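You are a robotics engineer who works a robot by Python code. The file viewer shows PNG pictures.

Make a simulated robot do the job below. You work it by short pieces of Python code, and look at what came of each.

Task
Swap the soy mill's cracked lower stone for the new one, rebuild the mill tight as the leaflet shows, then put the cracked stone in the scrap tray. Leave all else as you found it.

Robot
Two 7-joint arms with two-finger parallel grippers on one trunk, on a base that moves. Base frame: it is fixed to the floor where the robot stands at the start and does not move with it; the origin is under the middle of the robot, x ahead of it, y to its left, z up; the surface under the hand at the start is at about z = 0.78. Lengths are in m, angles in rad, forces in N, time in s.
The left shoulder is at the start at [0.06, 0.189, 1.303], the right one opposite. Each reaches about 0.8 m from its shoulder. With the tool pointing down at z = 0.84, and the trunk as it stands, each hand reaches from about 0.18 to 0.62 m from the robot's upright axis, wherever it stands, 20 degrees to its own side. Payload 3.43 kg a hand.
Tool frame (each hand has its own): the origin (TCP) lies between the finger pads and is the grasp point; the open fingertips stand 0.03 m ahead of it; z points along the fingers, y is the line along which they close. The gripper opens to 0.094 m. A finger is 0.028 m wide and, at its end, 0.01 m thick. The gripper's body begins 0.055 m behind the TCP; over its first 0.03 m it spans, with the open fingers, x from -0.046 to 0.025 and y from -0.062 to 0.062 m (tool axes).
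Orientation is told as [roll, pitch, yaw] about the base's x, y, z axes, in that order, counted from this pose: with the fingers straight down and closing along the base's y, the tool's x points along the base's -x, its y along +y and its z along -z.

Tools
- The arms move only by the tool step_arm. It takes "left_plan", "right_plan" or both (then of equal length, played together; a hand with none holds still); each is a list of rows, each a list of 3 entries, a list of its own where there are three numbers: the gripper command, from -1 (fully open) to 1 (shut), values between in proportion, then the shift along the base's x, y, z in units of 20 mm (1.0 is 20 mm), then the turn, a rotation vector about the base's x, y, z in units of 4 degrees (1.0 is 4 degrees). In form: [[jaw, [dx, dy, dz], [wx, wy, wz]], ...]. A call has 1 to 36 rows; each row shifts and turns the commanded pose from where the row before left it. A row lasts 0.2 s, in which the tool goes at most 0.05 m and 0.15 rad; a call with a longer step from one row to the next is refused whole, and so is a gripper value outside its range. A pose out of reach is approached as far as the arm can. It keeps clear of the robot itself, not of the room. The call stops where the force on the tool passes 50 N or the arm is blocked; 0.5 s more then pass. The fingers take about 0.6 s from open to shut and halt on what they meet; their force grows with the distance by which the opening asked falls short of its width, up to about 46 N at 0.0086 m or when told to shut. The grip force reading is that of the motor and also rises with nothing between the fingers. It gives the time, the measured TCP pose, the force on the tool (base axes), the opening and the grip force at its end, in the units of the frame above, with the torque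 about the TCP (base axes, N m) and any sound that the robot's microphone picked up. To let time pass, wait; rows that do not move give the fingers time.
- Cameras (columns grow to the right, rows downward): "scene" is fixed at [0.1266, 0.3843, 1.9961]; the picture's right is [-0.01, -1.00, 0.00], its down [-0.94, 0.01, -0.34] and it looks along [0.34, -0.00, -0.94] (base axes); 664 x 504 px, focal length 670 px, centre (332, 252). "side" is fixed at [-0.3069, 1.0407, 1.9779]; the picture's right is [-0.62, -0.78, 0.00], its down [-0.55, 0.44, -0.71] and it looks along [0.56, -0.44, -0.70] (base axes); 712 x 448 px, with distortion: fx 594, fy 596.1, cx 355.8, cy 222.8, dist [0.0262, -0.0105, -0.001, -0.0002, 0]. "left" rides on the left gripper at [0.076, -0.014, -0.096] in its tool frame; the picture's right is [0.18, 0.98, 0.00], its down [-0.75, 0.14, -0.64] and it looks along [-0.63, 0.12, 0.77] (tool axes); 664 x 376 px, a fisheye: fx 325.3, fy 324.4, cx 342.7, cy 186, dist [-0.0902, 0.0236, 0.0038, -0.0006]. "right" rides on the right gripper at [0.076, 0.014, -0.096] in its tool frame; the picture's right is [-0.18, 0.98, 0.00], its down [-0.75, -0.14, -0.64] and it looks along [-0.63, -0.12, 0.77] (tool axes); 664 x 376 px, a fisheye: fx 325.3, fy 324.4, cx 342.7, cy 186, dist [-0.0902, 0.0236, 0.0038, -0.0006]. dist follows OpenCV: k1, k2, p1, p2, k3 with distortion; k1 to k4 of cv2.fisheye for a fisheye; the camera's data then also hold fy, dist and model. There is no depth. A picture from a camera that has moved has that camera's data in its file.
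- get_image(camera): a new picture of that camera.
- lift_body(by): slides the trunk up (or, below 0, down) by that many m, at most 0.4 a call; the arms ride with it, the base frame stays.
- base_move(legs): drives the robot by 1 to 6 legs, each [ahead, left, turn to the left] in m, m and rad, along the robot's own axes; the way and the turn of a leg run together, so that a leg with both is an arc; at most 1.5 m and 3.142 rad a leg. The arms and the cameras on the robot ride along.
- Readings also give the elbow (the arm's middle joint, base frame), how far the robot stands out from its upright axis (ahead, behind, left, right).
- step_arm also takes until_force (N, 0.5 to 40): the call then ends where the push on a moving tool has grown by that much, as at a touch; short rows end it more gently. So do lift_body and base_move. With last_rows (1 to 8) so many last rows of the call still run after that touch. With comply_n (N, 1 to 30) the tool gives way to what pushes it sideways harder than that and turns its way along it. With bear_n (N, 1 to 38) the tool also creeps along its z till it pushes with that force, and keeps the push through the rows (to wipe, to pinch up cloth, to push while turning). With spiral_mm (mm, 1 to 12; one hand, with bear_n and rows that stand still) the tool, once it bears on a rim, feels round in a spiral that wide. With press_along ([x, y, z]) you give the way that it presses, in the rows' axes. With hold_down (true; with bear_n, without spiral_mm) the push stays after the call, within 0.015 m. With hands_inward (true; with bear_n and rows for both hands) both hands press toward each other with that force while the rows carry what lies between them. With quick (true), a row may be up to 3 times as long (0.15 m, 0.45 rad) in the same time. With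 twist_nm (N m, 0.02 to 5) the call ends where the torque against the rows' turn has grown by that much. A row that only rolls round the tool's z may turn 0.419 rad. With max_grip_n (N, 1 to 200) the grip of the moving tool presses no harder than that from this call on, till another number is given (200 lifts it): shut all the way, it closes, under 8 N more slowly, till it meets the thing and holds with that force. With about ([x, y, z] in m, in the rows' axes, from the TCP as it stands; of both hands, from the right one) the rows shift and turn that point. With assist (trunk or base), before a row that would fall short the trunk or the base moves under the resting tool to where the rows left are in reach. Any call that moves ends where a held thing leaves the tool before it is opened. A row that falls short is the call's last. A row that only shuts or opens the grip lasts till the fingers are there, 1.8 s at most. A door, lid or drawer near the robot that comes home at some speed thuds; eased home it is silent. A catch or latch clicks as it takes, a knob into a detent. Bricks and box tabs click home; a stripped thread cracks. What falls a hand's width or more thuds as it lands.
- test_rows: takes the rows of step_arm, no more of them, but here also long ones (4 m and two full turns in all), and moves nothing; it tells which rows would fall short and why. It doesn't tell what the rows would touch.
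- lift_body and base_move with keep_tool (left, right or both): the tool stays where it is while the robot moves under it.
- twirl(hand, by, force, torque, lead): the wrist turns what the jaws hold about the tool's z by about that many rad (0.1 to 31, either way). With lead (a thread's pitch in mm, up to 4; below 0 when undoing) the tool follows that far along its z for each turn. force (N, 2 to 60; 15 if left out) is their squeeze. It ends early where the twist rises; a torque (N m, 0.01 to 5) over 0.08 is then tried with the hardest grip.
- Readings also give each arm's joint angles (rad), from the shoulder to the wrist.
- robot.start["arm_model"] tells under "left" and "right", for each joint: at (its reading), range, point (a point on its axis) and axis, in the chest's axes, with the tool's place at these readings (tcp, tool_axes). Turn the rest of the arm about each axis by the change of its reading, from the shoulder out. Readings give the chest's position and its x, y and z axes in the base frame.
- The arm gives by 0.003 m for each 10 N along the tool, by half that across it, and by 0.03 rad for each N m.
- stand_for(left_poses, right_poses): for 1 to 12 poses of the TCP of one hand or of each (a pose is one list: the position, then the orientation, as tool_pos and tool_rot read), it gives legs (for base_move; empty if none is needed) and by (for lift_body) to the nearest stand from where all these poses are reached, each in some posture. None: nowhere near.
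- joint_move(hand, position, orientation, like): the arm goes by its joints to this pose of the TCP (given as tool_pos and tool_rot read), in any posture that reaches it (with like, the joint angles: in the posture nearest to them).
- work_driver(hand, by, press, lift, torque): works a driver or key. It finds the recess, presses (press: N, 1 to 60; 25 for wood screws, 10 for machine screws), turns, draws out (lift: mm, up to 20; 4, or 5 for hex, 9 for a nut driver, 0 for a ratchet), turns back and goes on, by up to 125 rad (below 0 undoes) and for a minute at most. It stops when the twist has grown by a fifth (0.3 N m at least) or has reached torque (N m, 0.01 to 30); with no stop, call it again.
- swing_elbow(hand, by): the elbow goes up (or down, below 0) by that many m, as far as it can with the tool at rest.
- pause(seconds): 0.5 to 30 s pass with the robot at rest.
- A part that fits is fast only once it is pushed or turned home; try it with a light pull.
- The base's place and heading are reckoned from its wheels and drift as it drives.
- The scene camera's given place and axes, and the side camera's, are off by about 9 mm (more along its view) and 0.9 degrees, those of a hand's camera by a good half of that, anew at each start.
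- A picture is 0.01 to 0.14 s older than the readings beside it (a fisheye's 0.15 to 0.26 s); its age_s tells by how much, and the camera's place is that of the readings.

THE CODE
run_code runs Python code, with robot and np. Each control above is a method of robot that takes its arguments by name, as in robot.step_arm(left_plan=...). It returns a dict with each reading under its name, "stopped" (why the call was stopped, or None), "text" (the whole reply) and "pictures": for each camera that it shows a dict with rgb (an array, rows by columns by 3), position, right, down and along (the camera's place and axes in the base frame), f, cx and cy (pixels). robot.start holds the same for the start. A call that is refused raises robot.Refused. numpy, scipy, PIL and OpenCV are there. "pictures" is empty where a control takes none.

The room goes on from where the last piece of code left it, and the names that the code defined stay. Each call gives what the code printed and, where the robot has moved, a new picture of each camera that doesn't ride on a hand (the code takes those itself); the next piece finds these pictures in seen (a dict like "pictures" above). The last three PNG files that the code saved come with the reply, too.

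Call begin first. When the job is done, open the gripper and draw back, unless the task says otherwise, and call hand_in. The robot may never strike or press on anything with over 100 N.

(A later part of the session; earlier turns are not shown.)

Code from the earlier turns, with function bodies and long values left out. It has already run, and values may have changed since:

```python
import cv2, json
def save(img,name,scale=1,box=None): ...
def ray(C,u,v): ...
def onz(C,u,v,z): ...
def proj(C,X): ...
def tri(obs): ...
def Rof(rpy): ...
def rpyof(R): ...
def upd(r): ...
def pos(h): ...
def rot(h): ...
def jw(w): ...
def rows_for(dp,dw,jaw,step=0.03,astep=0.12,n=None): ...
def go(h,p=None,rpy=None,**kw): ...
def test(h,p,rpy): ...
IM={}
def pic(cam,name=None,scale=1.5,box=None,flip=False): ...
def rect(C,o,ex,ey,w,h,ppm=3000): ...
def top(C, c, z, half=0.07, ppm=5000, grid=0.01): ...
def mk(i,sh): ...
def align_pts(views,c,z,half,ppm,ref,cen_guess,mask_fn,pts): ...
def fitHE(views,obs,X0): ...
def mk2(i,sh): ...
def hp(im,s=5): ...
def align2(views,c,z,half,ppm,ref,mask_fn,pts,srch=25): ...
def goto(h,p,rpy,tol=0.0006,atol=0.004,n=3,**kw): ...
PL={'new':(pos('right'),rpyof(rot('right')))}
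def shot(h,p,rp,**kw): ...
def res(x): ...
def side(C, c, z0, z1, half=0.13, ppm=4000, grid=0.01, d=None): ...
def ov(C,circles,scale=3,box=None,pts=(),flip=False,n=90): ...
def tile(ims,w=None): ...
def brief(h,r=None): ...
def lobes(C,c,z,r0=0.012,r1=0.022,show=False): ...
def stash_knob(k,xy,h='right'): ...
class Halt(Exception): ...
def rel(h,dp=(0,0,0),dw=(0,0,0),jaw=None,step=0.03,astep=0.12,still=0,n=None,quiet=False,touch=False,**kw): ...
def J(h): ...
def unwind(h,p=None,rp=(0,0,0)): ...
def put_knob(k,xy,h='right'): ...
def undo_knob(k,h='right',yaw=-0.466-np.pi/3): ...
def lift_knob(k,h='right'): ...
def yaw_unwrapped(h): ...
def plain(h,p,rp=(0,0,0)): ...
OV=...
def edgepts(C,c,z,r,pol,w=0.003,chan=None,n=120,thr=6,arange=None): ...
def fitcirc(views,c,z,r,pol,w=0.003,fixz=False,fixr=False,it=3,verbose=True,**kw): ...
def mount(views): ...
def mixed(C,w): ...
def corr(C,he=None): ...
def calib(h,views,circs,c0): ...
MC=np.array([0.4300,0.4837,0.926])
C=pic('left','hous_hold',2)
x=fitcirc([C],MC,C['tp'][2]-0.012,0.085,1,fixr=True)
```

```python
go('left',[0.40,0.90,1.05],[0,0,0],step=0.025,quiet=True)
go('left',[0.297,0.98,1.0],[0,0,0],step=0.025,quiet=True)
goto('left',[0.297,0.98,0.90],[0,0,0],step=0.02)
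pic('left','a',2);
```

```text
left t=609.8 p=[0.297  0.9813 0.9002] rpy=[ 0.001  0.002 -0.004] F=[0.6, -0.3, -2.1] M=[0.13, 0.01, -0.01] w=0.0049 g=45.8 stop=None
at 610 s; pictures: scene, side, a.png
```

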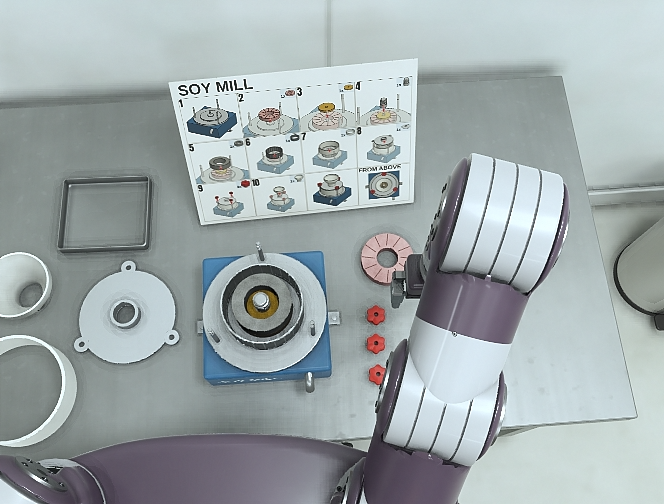

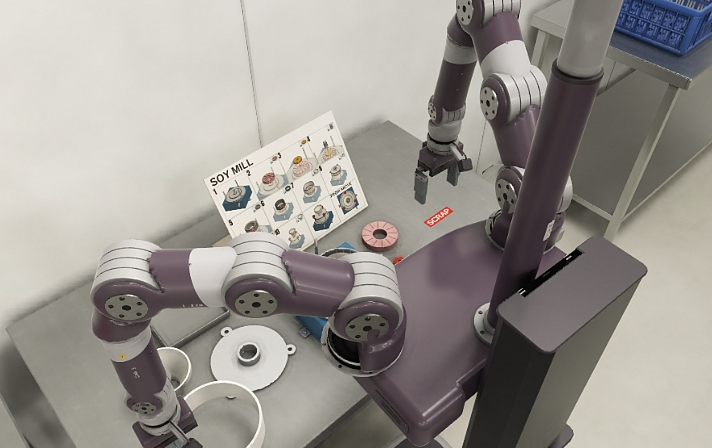

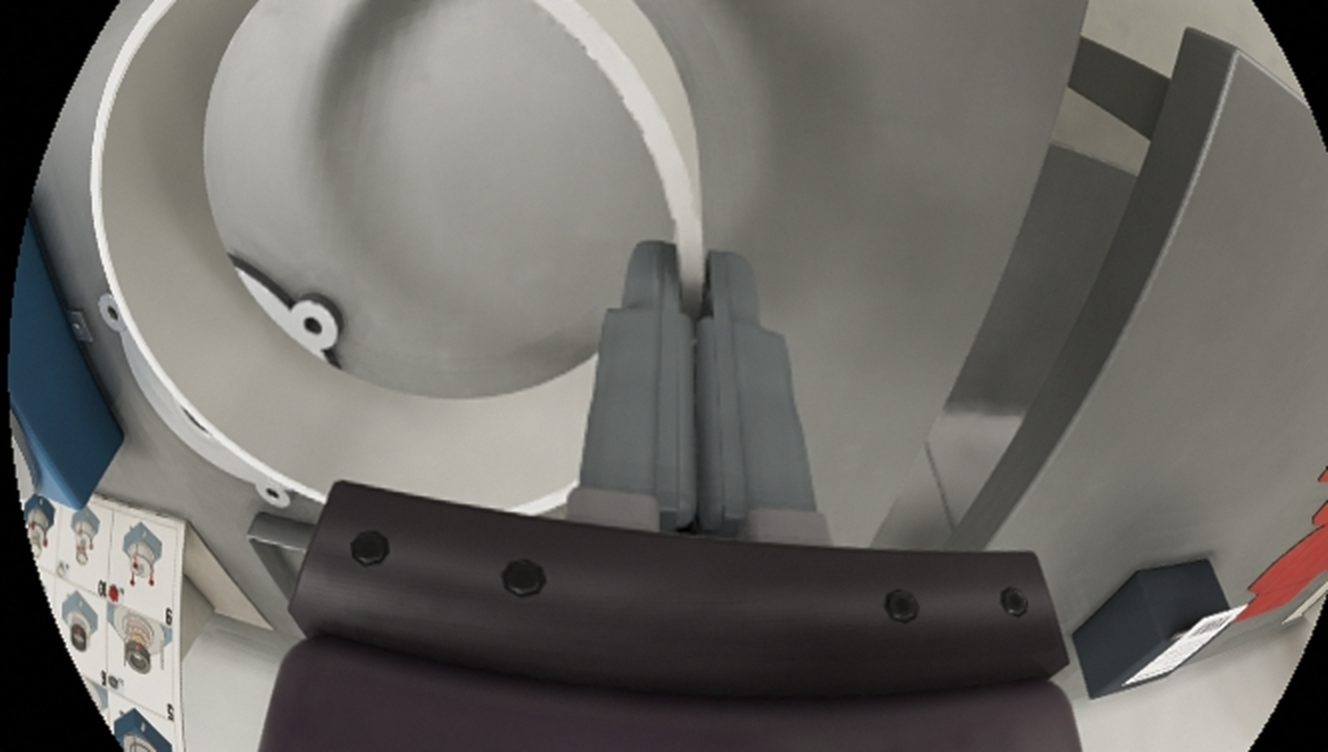

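```python
rel('left',[0,0,-0.035],step=0.01,until_force=5)
r=rel('left',[0,0,-0.022],step=0.002,until_force=3,touch=True)
if not r['stopped']: raise Halt('no touch')
rel('left',jaw=jw(0.02),still=3)
PL['hous']=(pos('left'),rpyof(rot('left')))
rel('left',[0,0,0.04],step=0.01,quiet=True)
go('left',[0.38,0.85,1.08],[0,0,0],quiet=True)
go('right',[0.43,MC[1]-0.0678,1.0],[0,0,0],quiet=True,jaw=jw(0.010))
goto('right',[0.43,MC[1]-0.0678,0.959],[0,0,0],step=0.01,still=1)
C=pic('right','a',2)
x=fitcirc([C],MC,0.9215,0.067,1,fixz=True);print(C['tp'][:2]-x[:2])
x=fitcirc([C],MC,0.926,0.05,-1,fixz=True);print(C['tp'][:2]-x[:2])
```

```text
left t=611.7 p=[0.2958 0.981  0.8645] rpy=[ 0.     0.002 -0.004] F=[0.3, 0.3, -1.2] M=[0.1, 0.01, 0.02] w=0.0049 g=46.1 stop=None 
left t=614.2 p=[0.2957 0.9816 0.8496] rpy=[ 0.     0.    -0.004] F=[-0.3, 0.0, -0.1] M=[0.07, -0.13, 0.05] w=0.0049 g=46.2 stop=stopped in row 10 (left hand): FORCE 
left t=615.4 p=[0.2976 0.9799 0.8479] rpy=[ 0.     0.002 -0.004] F=[-0.1, -0.1, 0.5] M=[0.01, 0.01, -0.03] w=0.0198 g=0.1 stop=None 
right t=625.9 p=[0.4302 0.4143 0.9599] rpy=[-0.004  0.004 -0.006] F=[0.9, 0.0, -0.3] M=[0.02, 0.02, 0.01] w=0.0099 g=0.0 stop=None 
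circle [0.4307 0.4842 0.9215 0.0674] n [96] mad 0.21
[-0.0005 -0.0699]
circle [0.4307 0.4844 0.926  0.0507] n [116] mad 0.16
[-0.0005 -0.0701]
at 626 s; pictures: scene, side, a.png
```

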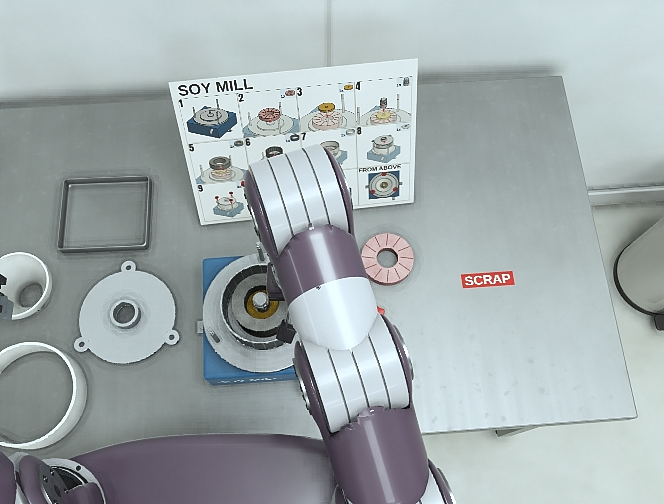

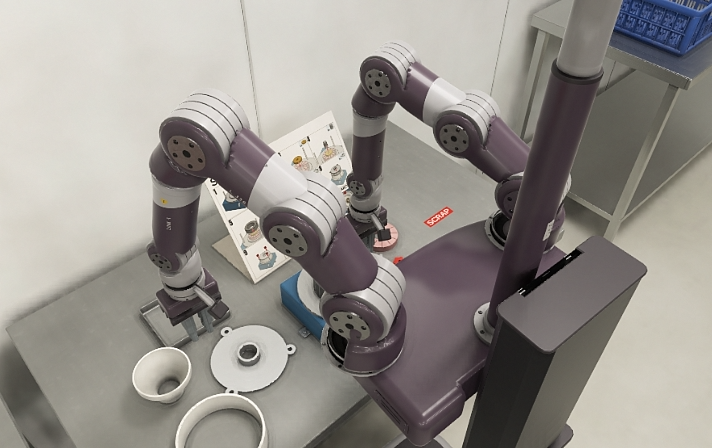

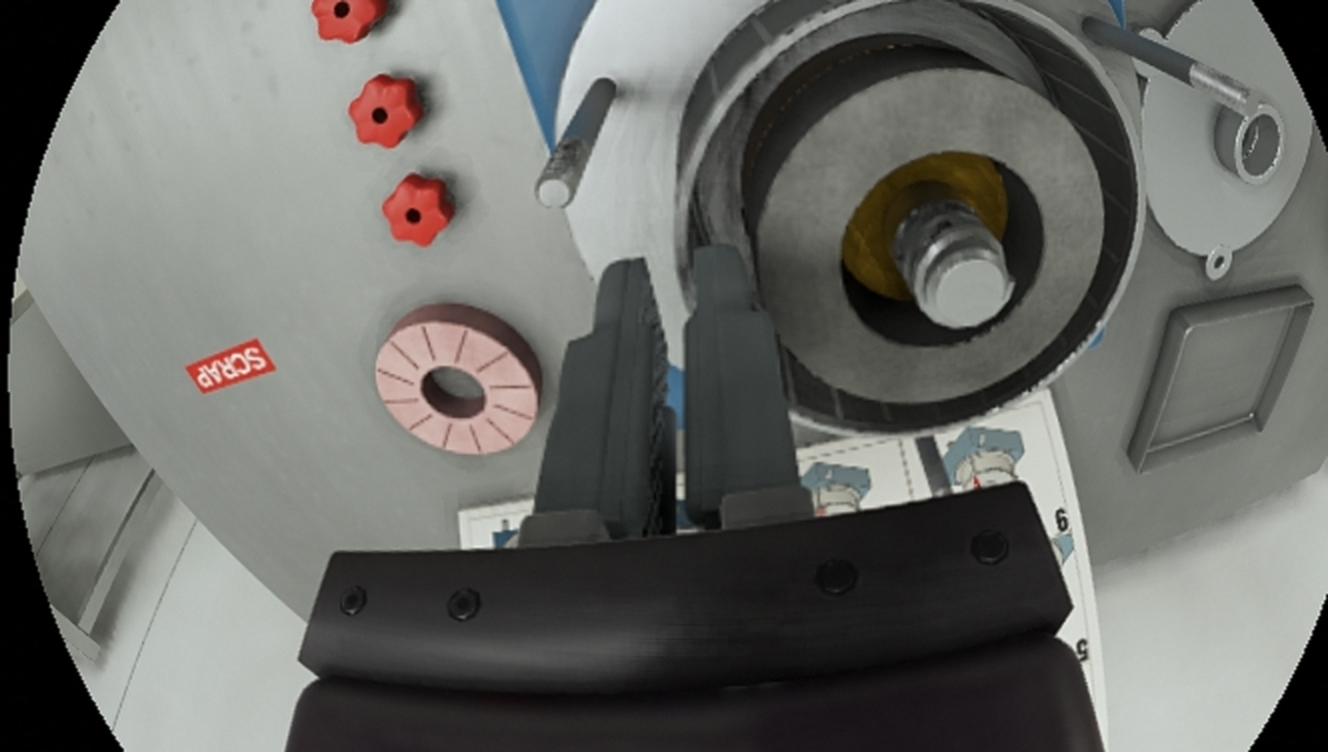

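```python
C=IM['r4'];tp=C['tp']
for r_,pol in((0.02,1),(0.05,-1)):
    x=fitcirc([C],tp+[0,-0.032,0],tp[2]-0.0134,r_,pol,fixz=True,chan=[1,-.5,0]);print(x[:2]-tp[:2])
rel('right',[0,0.002,0],still=1)
rel('right',[0,0,-0.026],step=0.002,until_force=3)
C=pic('right')
x=fitcirc([C],MC,0.9215,0.067,1,fixz=True);print(C['tp'][:2]-x[:2])
rel('right',jaw=1,still=3,max_grip_n=30)
PL['bask_in']=(pos('right'),rpyof(rot('right')))
C=pic('right','bask_in',2)
x=fitcirc([C],MC,0.9215,0.067,1,fixz=True);print(C['tp'][:2]-x[:2])
```

```text
circle [ 0.7272 -0.0338  0.8496  0.0206] n [94] mad 0.22
[ 0.0001 -0.0324]
circle [ 0.7271 -0.0339  0.8496  0.0505] n [94] mad 0.13
[ 0.     -0.0325]
right t=626.6 p=[0.4299 0.4167 0.9581] rpy=[-0.006  0.001 -0.006] F=[0.5, -0.4, 0.4] M=[0.03, -0.01, -0.01] w=0.0099 g=0.0 stop=None 
right t=629.7 p=[0.4298 0.417  0.9348] rpy=[-0.004  0.001 -0.006] F=[0.7, 0.3, 0.1] M=[-0.02, 0.0, 0.02] w=0.0099 g=0.1 stop=None 
circle [0.4307 0.4846 0.9215 0.0679] n [104] mad 0.21
[-0.0009 -0.0676]
right t=630.9 p=[0.4295 0.4166 0.9346] rpy=[-0.006  0.004 -0.006] F=[-0.5, -0.6, -0.3] M=[0.05, -0.04, 0.02] w=0.004 g=28.2 stop=None 
circle [0.4308 0.4849 0.9215 0.068 ] n [107] mad 0.15
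[-0.0013 -0.0683]
at 631 s; pictures: scene, side, bask_in.png
```

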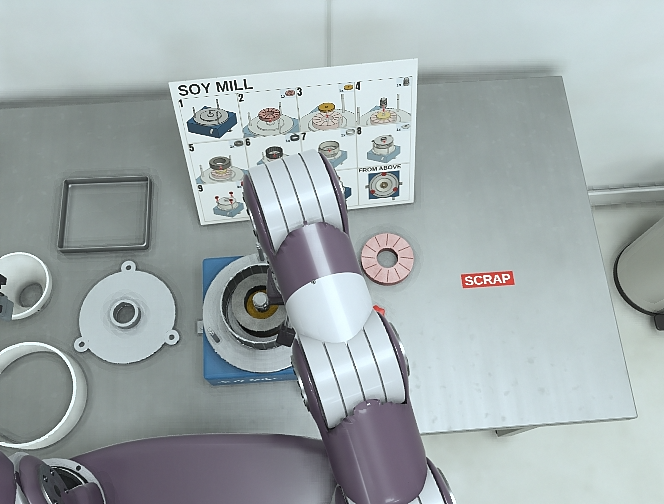

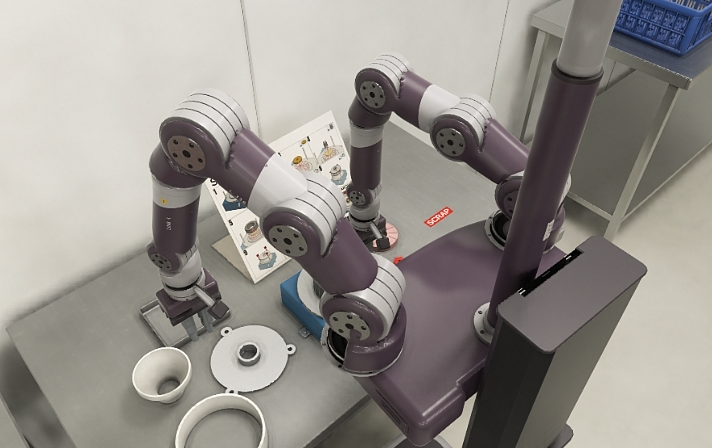

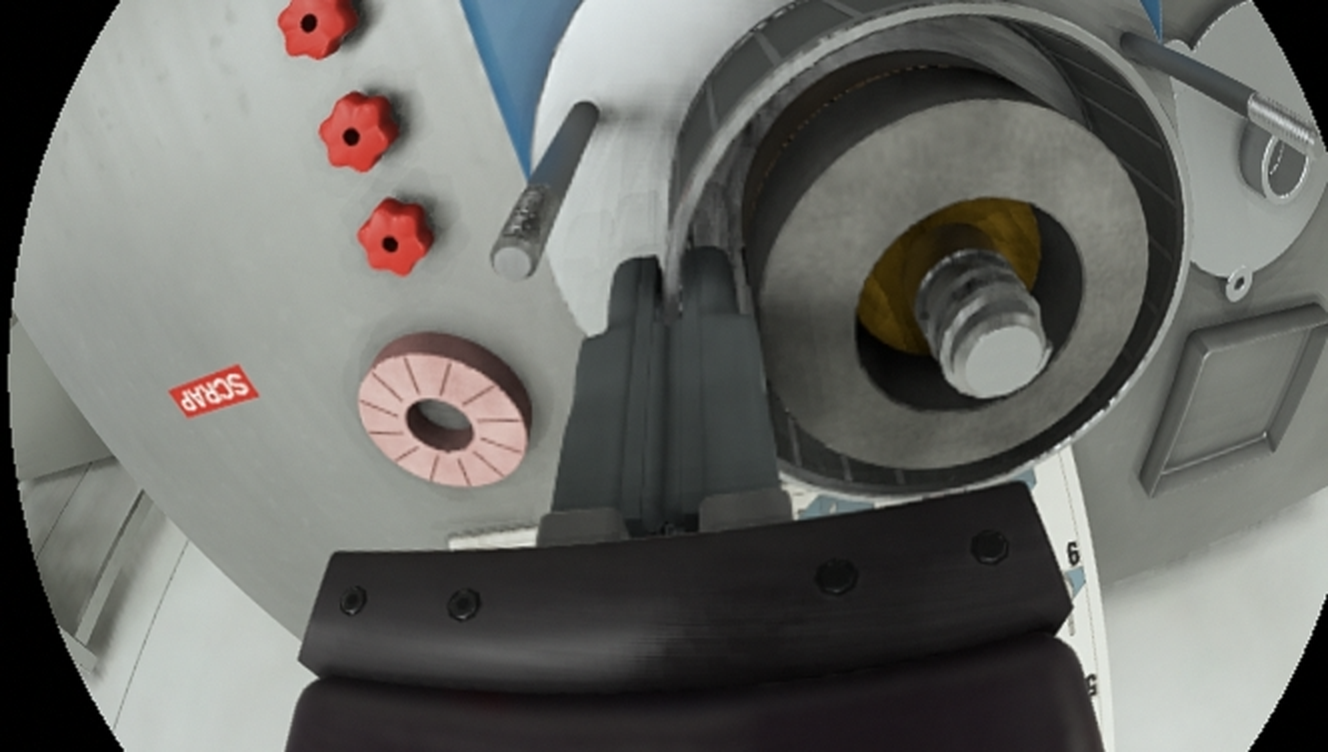

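```python
rel('right',[0,0,0.012],step=0.002,until_force=8,still=2)
rel('right',[0,0,0.10],step=0.005,until_force=6,still=2)
C=pic('right','bask_hold',2)
x=fitcirc([C],MC,C['tp'][2]-0.013,0.0675,1,fixr=True);print(C['tp']-x[:3])
go('right',[0.40,0.1,1.04],[0,0,0],step=0.025,quiet=True)
goto('right',[0.345,-0.04,0.87],[0,0,0],step=0.02)
r=rel('right',[0,0,-0.035],step=0.002,until_force=2.5,touch=True)
if not r['stopped']: raise Halt('no touch')
pic('right','a',1.5);
```

```text
right t=632.7 p=[0.4311 0.4171 0.9468] rpy=[-0.007  0.006 -0.006] F=[0.5, -0.1, -0.6] M=[-0.11, 0.01, 0.0] w=0.004 g=28.3 stop=None 
right t=637.3 p=[0.4291 0.4175 1.0458] rpy=[-0.009  0.004 -0.006] F=[0.1, -0.2, -1.6] M=[-0.09, 0.0, 0.01] w=0.004 g=28.0 stop=None 
circle [0.43   0.4852 1.0325 0.0675] n [103] mad 0.27
[-0.0009 -0.0677  0.0133]
right t=645.9 p=[ 0.3449 -0.0398  0.8706] rpy=[-0.003  0.005  0.005] F=[-0.1, 0.4, -1.4] M=[-0.08, -0.06, 0.02] w=0.004 g=28.1 stop=None 
right t=649.7 p=[ 0.345  -0.0399  0.8437] rpy=[-0.001  0.003  0.007] F=[-0.2, 0.3, 0.3] M=[-0.05, -0.08, 0.02] w=0.004 g=28.1 stop=stopped in row 16 (right hand): FORCE
at 650 s; pictures: scene, side, bask_hold.png, a.png
```

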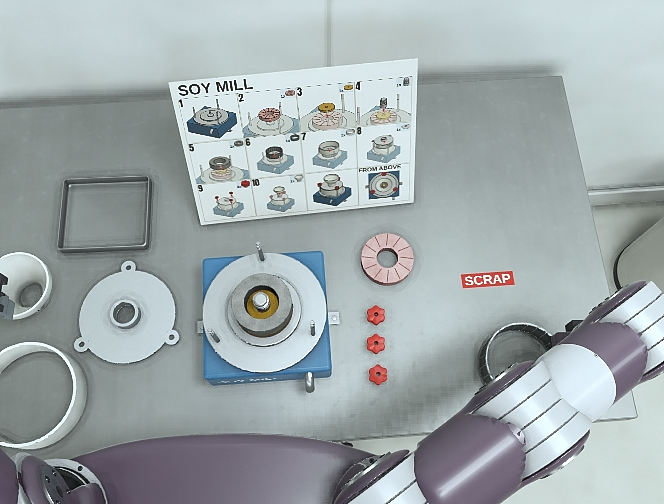

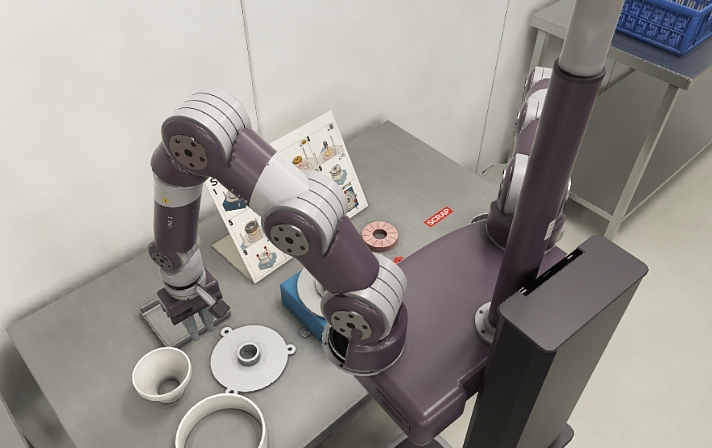

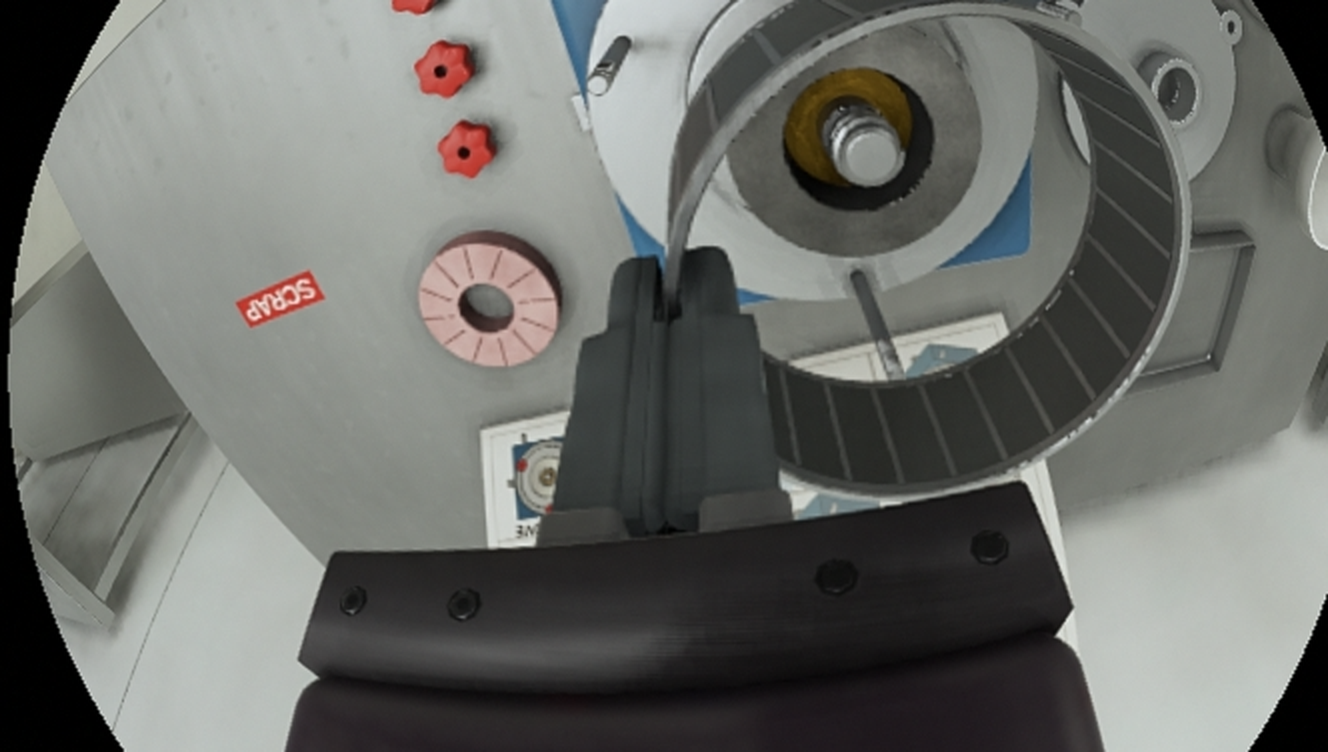

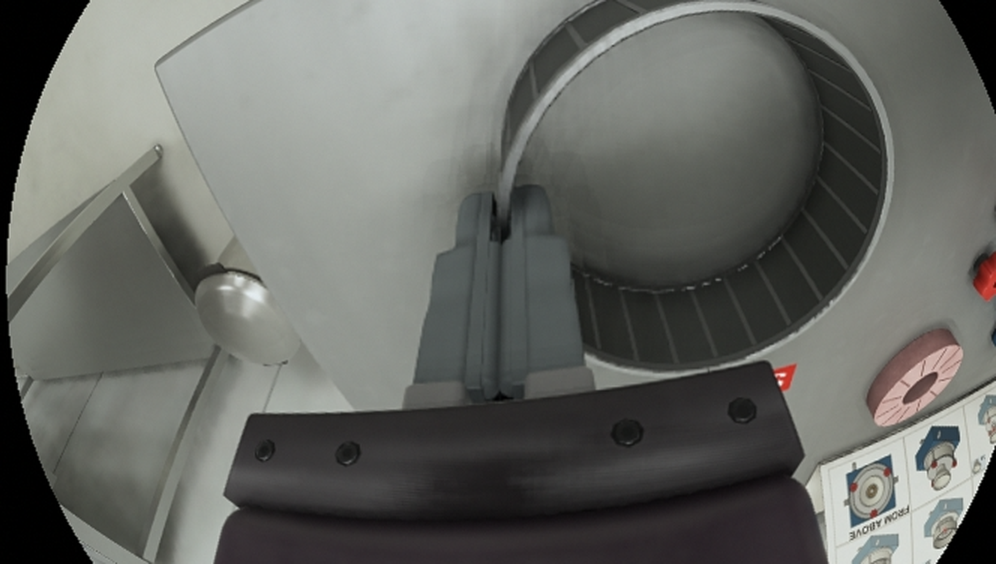

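```python
rel('right',jaw=jw(0.02),still=3)
PL['bask']=(pos('right'),rpyof(rot('right')))
rel('right',[0,0,0.04],step=0.01,quiet=True)
go('right',[0.40,0.2,1.03],[0,0,0],quiet=True,jaw=-1)
C=shot('right',[0.415,0.36,0.97],[0,-0.6,1.35]);IM['s3']=C;brief('right');print(J('right'))
save(side(corr(C),MC,0.84,0.97,0.1,6000),'a.png');save(C['rgb'][::-1,::-1],'b.png',2)
```

```text
right t=650.8 p=[ 0.3452 -0.0399  0.8446] rpy=[-0.001  0.005  0.003] F=[1.4, -0.3, -0.3] M=[0.03, 0.04, -0.04] w=0.0199 g=0.0 stop=None 
right t=658.2 p=[0.4161 0.3585 0.9702] rpy=[ 0.013 -0.603  1.342] F=[0.1, 0.1, -0.3] M=[0.02, 0.04, 0.02] w=0.0939 g=0.1 stop=None 
[ 0.218  0.246  1.492  1.14   1.201  0.654 -2.683]
at 658 s; pictures: scene, side, a.png, b.png
```

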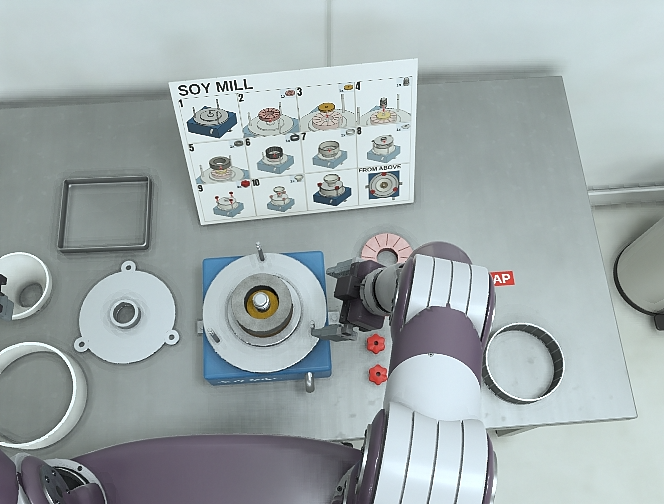

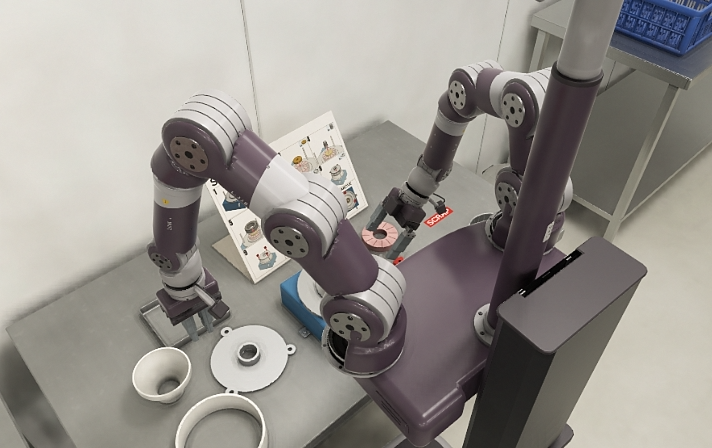

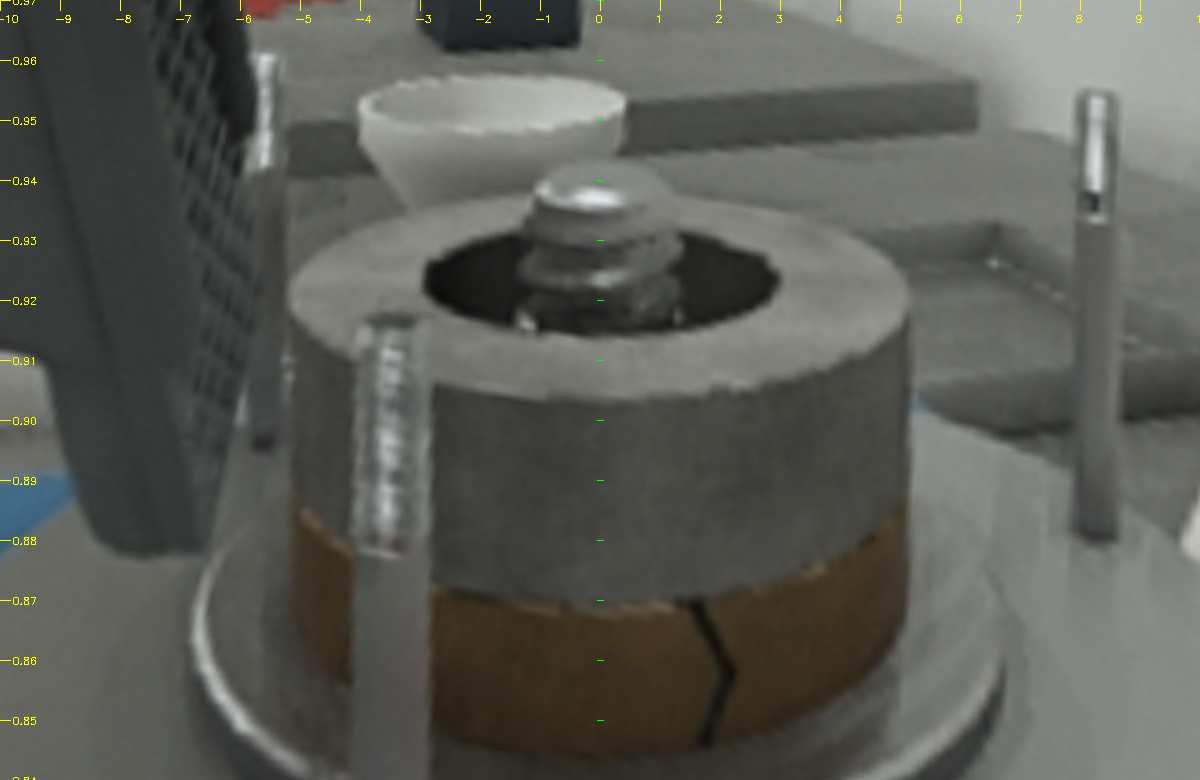

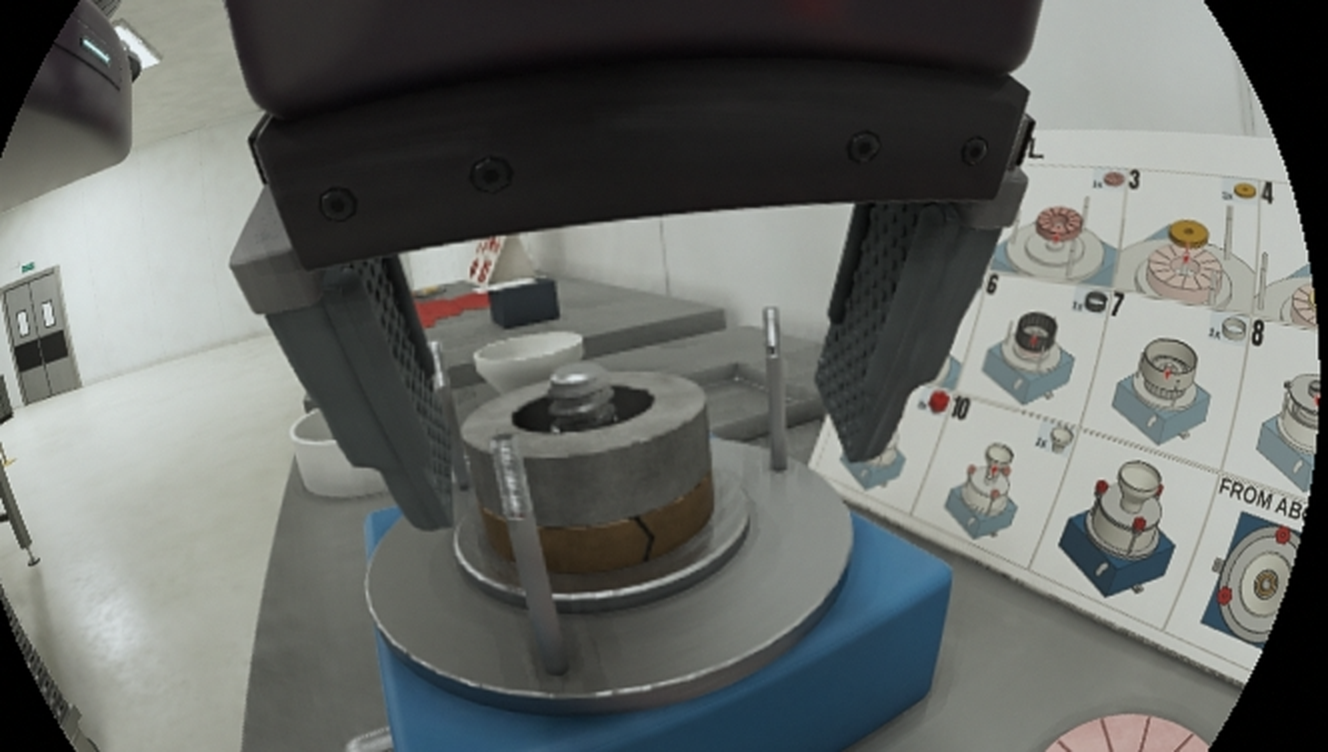

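```python
go('right',[0.43,0.30,1.04],[0,0,0],quiet=True,step=0.012,astep=0.08);print(J('right'))
if abs(J('right')[4])>0.3: plain('right',[0.43,0.30,1.04])
go('right',[0.43,MC[1]-0.0388,1.02],[0,0,0],quiet=True,jaw=jw(0.028))
goto('right',[0.43,MC[1]-0.0388,0.978],[0,0,0],step=0.01,still=1)
C=pic('right','a',2)
def ust(C,z=0.926):
    x=fitcirc([C],MC,z,0.05,-1,fixz=True);x2=fitcirc([C],x,z,0.0295,1,fixz=True);return (x[:2]+x2[:2])/2
c=ust(C);print(C['tp'][:2]-c)
save(ov(C,[(c,0.94,0.0105),(c,0.93,0.0135),(c,0.926,0.0295),(c,0.902,0.026)],scale=6),'b.png')
```

```text
[ 0.026  0.88  -0.202  2.316 -0.009  0.148 -0.021]
right t=667.4 p=[0.4292 0.4454 0.9785] rpy=[ 0.005 -0.004  0.004] F=[-0.1, 1.0, 0.3] M=[-0.01, 0.01, 0.01] w=0.0282 g=0.1 stop=None 
circle [0.4288 0.4853 0.926  0.0495] n [75] mad 0.31
circle [0.43   0.4851 0.926  0.0297] n [102] mad 0.2
[-0.0002 -0.0398]
at 667 s; pictures: scene, side, a.png, b.png
```

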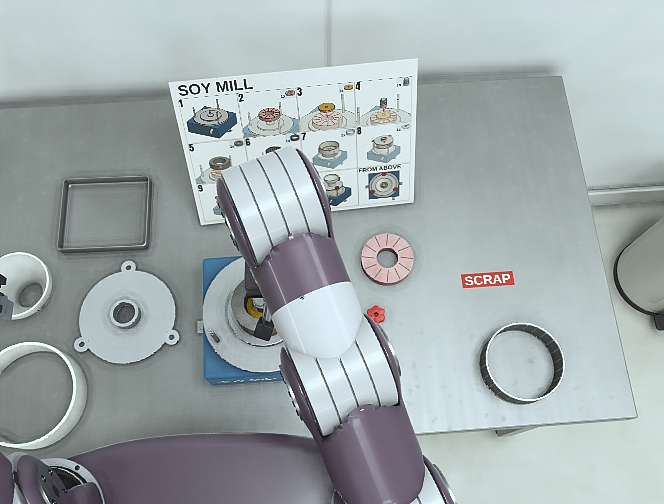

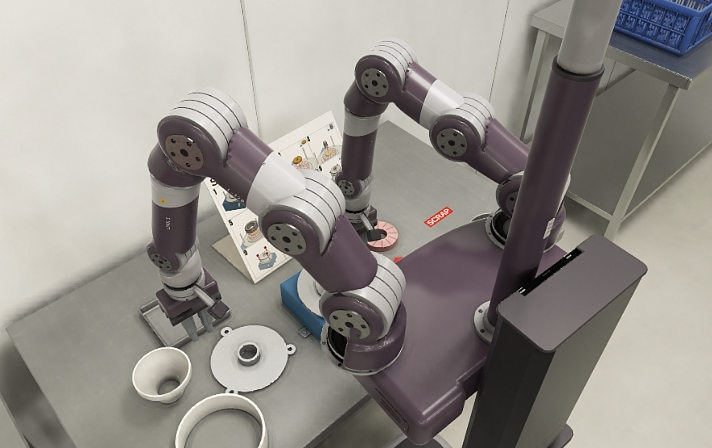

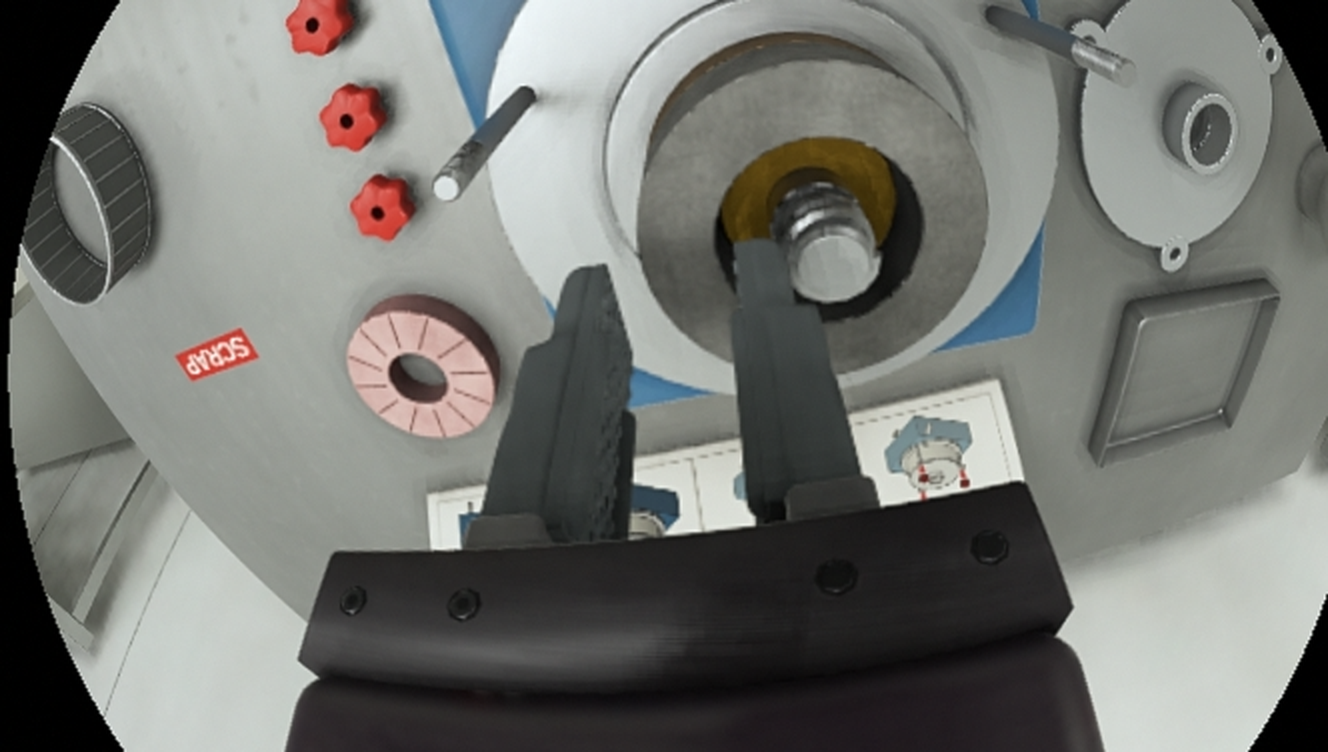

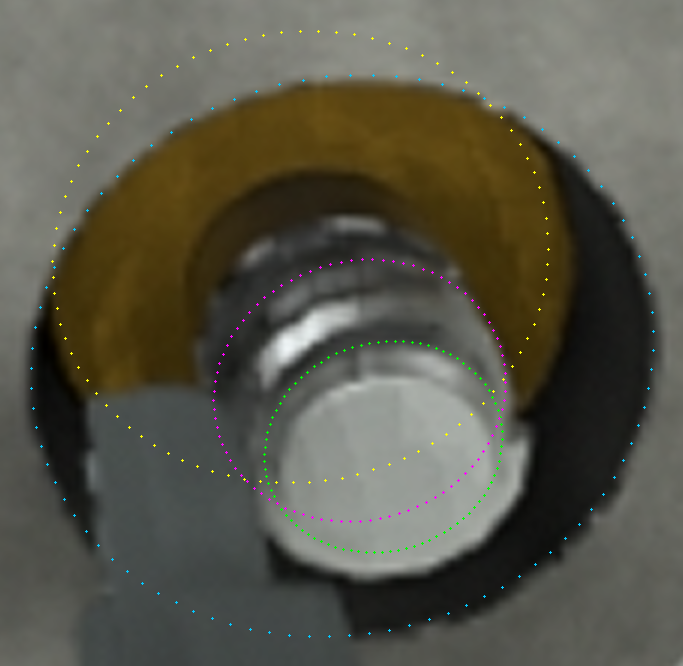

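```python
Cc=corr(C);Rt=Cc['tR'];tp=Cc['tp']
im=rect(Cc,tp+Rt@np.array([0.014,-0.05,-0.04]),Rt[:,1],Rt[:,2],0.1,0.08,9000).copy()
for k in range(9): cv2.line(im,(0,k*90),(14,k*90),(255,0,0),1);cv2.putText(im,f'{-0.04+k*0.01:.2f}',(16,k*90+4),0,0.4,(255,0,0),1)
for k in range(11): cv2.line(im,(k*90,0),(k*90,14),(255,0,0),1);cv2.putText(im,f'{-0.05+k*0.01:.2f}',(k*90-15,26),0,0.4,(255,0,0),1)
save(np.clip(im*1.5,0,255),'a.png')
print(fitcirc(OV[2:]+[C],MC,0.945,0.0095,-1,w=0.003))
save(side(corr(IM['s3']),MC,0.90,0.96,0.04,14000,grid=0.005),'b.png')
```

```text
circle [0.4299 0.4836 0.9442 0.01  ] n [115, 113, 116, 116] mad 0.65
[0.4299 0.4836 0.9442 0.01  ]
at 667 s; pictures: a.png, b.png
```

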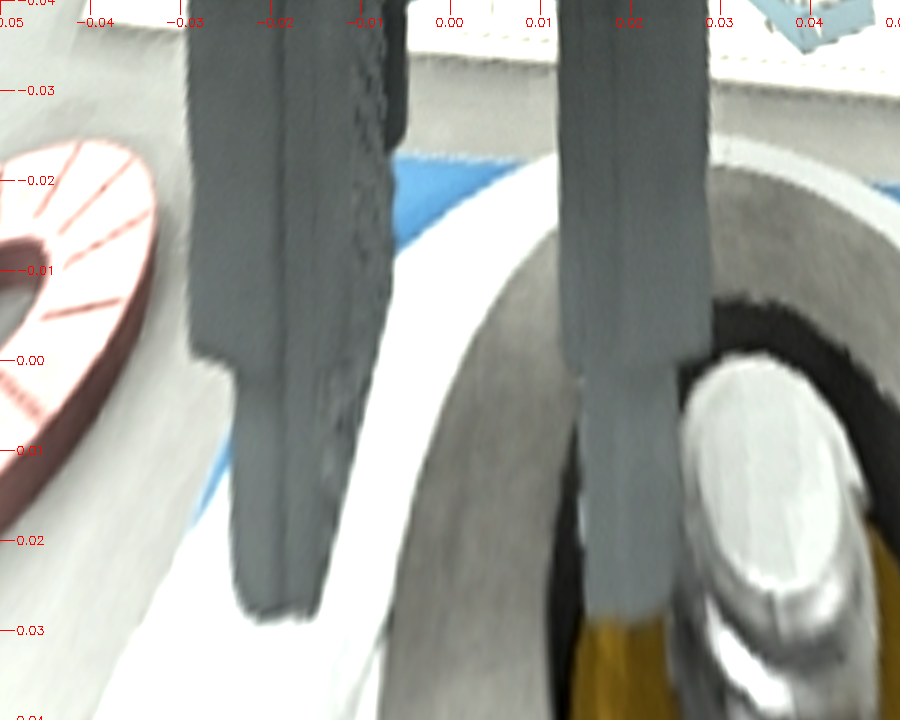

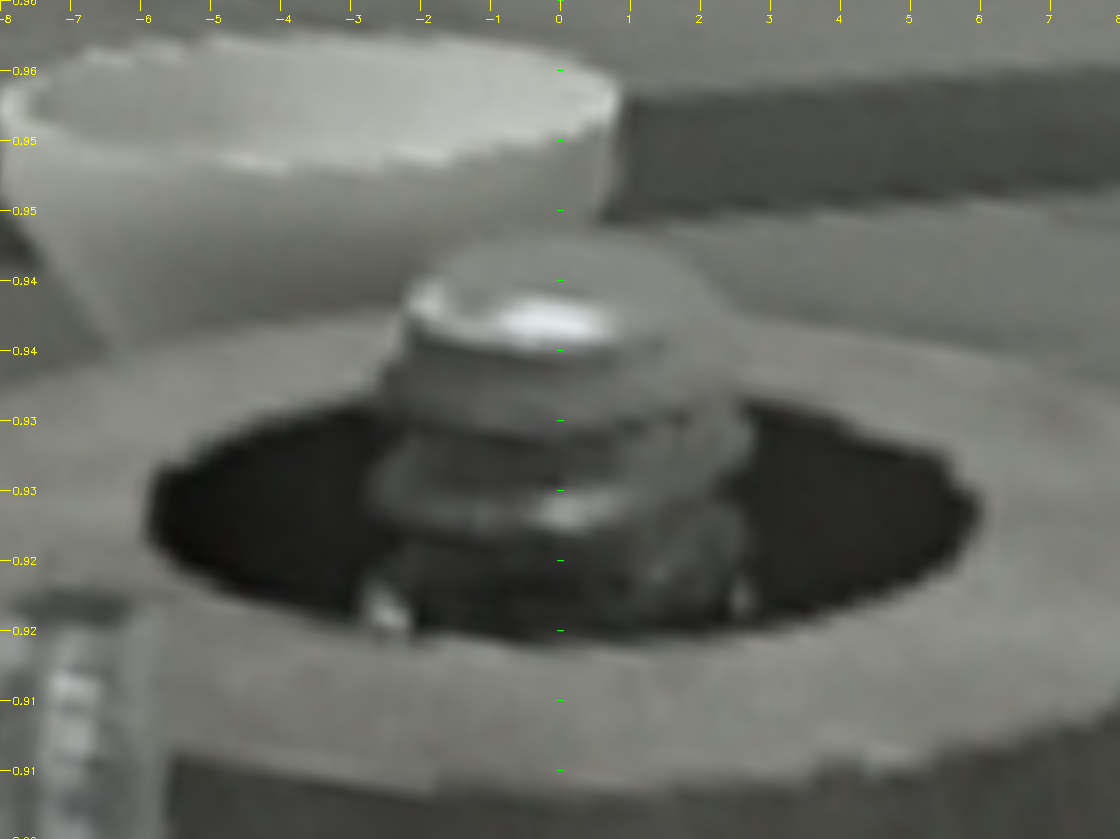

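```python
rel('right',[0,0.0008,0],still=1)
C=pic('right');c=ust(C);print(C['tp'][:2]-c)
r=rel('right',[0,0,0.9455-pos('right')[2]],step=0.002,until_force=3,touch=True)
C=pic('right','a',2);c=ust(C);print(C['tp'][:2]-c)
```

```text
right t=667.9 p=[0.4289 0.4463 0.9786] rpy=[ 0.005 -0.004  0.004] F=[0.0, 0.1, 0.2] M=[-0.01, 0.0, -0.01] w=0.0282 g=0.0 stop=None 
circle [0.428  0.4843 0.926  0.0494] n [73] mad 0.21
circle [0.4293 0.4844 0.926  0.0297] n [103] mad 0.21
[ 0.0003 -0.0381]
right t=669.6 p=[0.4301 0.4469 0.9704] rpy=[ 0.005 -0.004  0.004] F=[0.4, -0.3, 0.0] M=[0.02, -0.03, 0.02] w=0.0282 g=0.0 stop=stopped in row 6 (right hand): FORCE 
circle [0.4288 0.4839 0.926  0.0492] n [68] mad 0.21
circle [0.4299 0.484  0.926  0.0293] n [103] mad 0.2
[ 0.0008 -0.037 ]
at 670 s; pictures: scene, side, a.png
```

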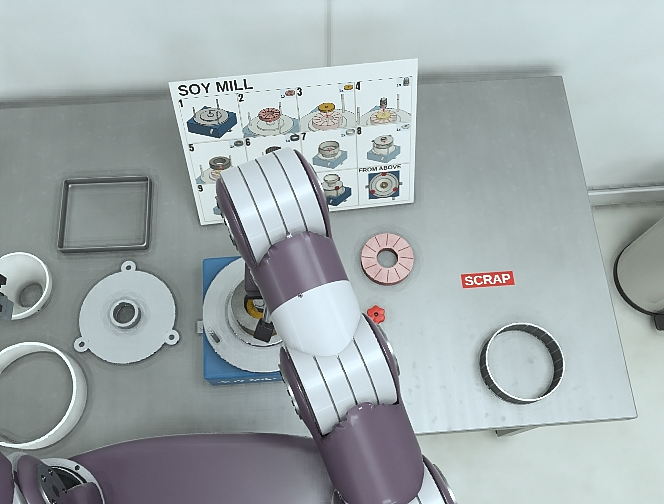

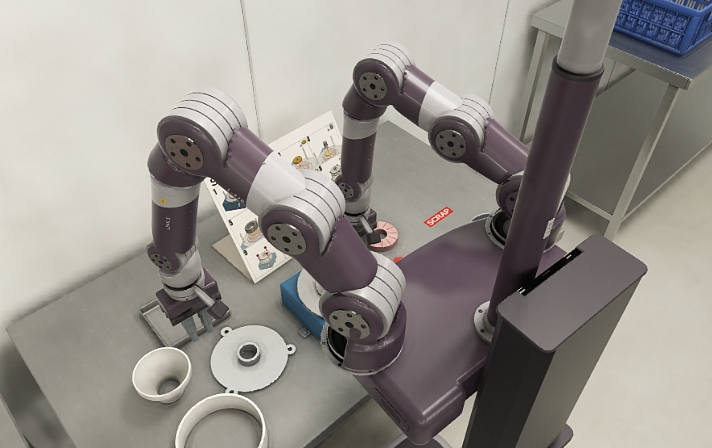

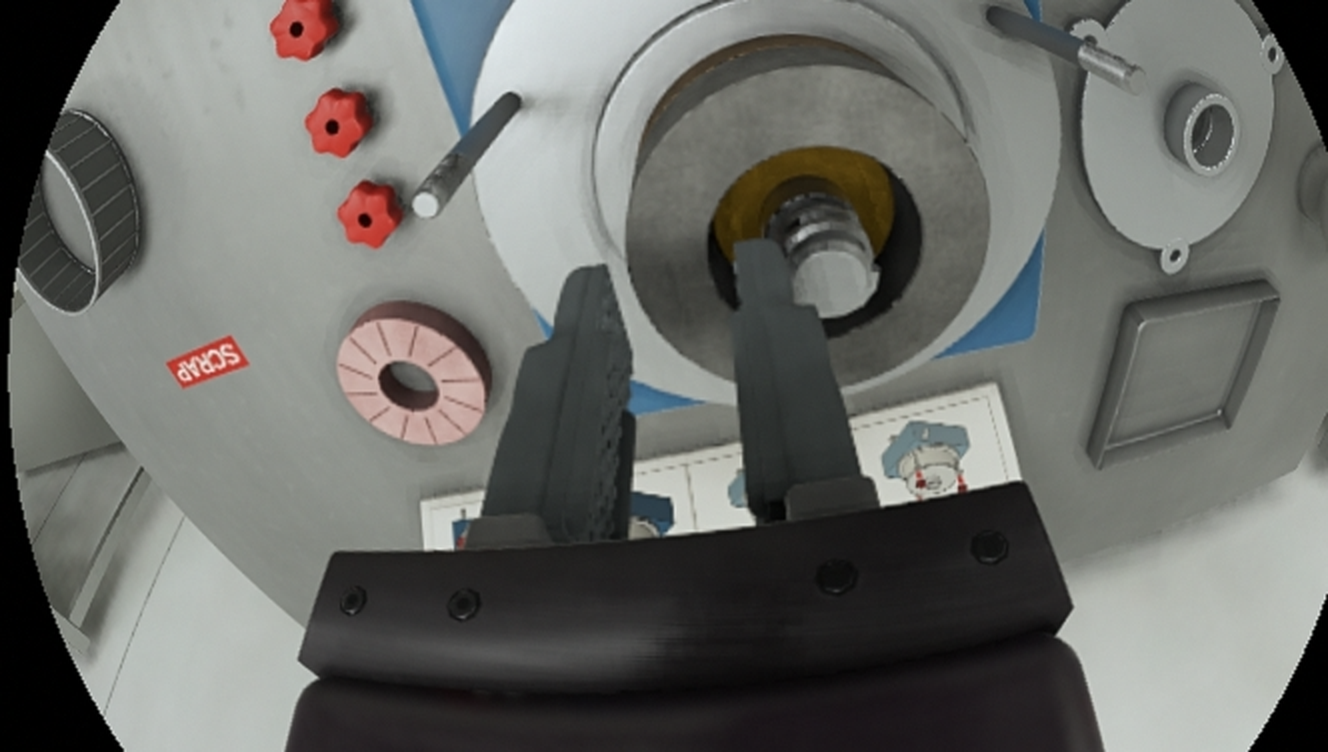

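```python
def ustq(C,z=0.926):
    x=fitcirc([C],MC,z,0.0295,1,fixz=True,verbose=False);return x[:2]
def servo(h,meas,want,tol=0.0004,n=5,verbose=True):
    # meas(C) -> world xy of the target; want = TCP - target
    for i in range(n):
        C=pic(h);e=np.array(want)-(C['tp'][:2]-meas(C))
        if verbose: print('servo err',(e*1000).round(1),'z',C['tp'][2])
        if np.abs(e).max()<tol: break
        if np.abs(e).max()>0.008: raise Halt('servo far')
        rel(h,[e[0],e[1],0],still=2,quiet=True,until_force=8)
    return C
rel('right',[0,0,0.001],still=1)
servo('right',ustq,[0,-0.0392])
r=rel('right',[0,0,-0.012],step=0.002,until_force=3,touch=True)
servo('right',ustq,[0,-0.0390])
r=rel('right',[0,0,0.943-pos('right')[2]],step=0.002,until_force=3,touch=True)
C=pic('right','a',2);print(C['tp'][:2]-ustq(C))
```

```text
right t=670.4 p=[0.4279 0.4474 0.9697] rpy=[ 0.005 -0.004  0.004] F=[0.3, -0.4, 1.0] M=[0.0, 0.02, -0.03] w=0.0282 g=0.0 stop=None 
servo err [-0.1 -2.2] z 0.9697
servo err [1.8 0.2] z 0.9727
servo err [-1.4 -0. ] z 0.9715
servo err [1.2 0.4] z 0.9729
servo err [-0.1  0.3] z 0.9731
right t=675.0 p=[0.4315 0.4457 0.9592] rpy=[ 0.005 -0.004  0.004] F=[-0.3, -0.4, 0.7] M=[-0.02, 0.02, -0.01] w=0.0282 g=0.1 stop=None 
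servo err [-1.7 -0.3] z 0.9592
servo err [1.6 0.1] z 0.9613
servo err [-0.4  0.1] z 0.959
right t=678.8 p=[0.4296 0.445  0.9435] rpy=[ 0.005 -0.002  0.004] F=[-0.3, 0.2, 0.5] M=[0.01, -0.01, 0.04] w=0.0282 g=0.0 stop=None 
[ 0.0006 -0.039 ]
at 679 s; pictures: scene, side, a.png
```

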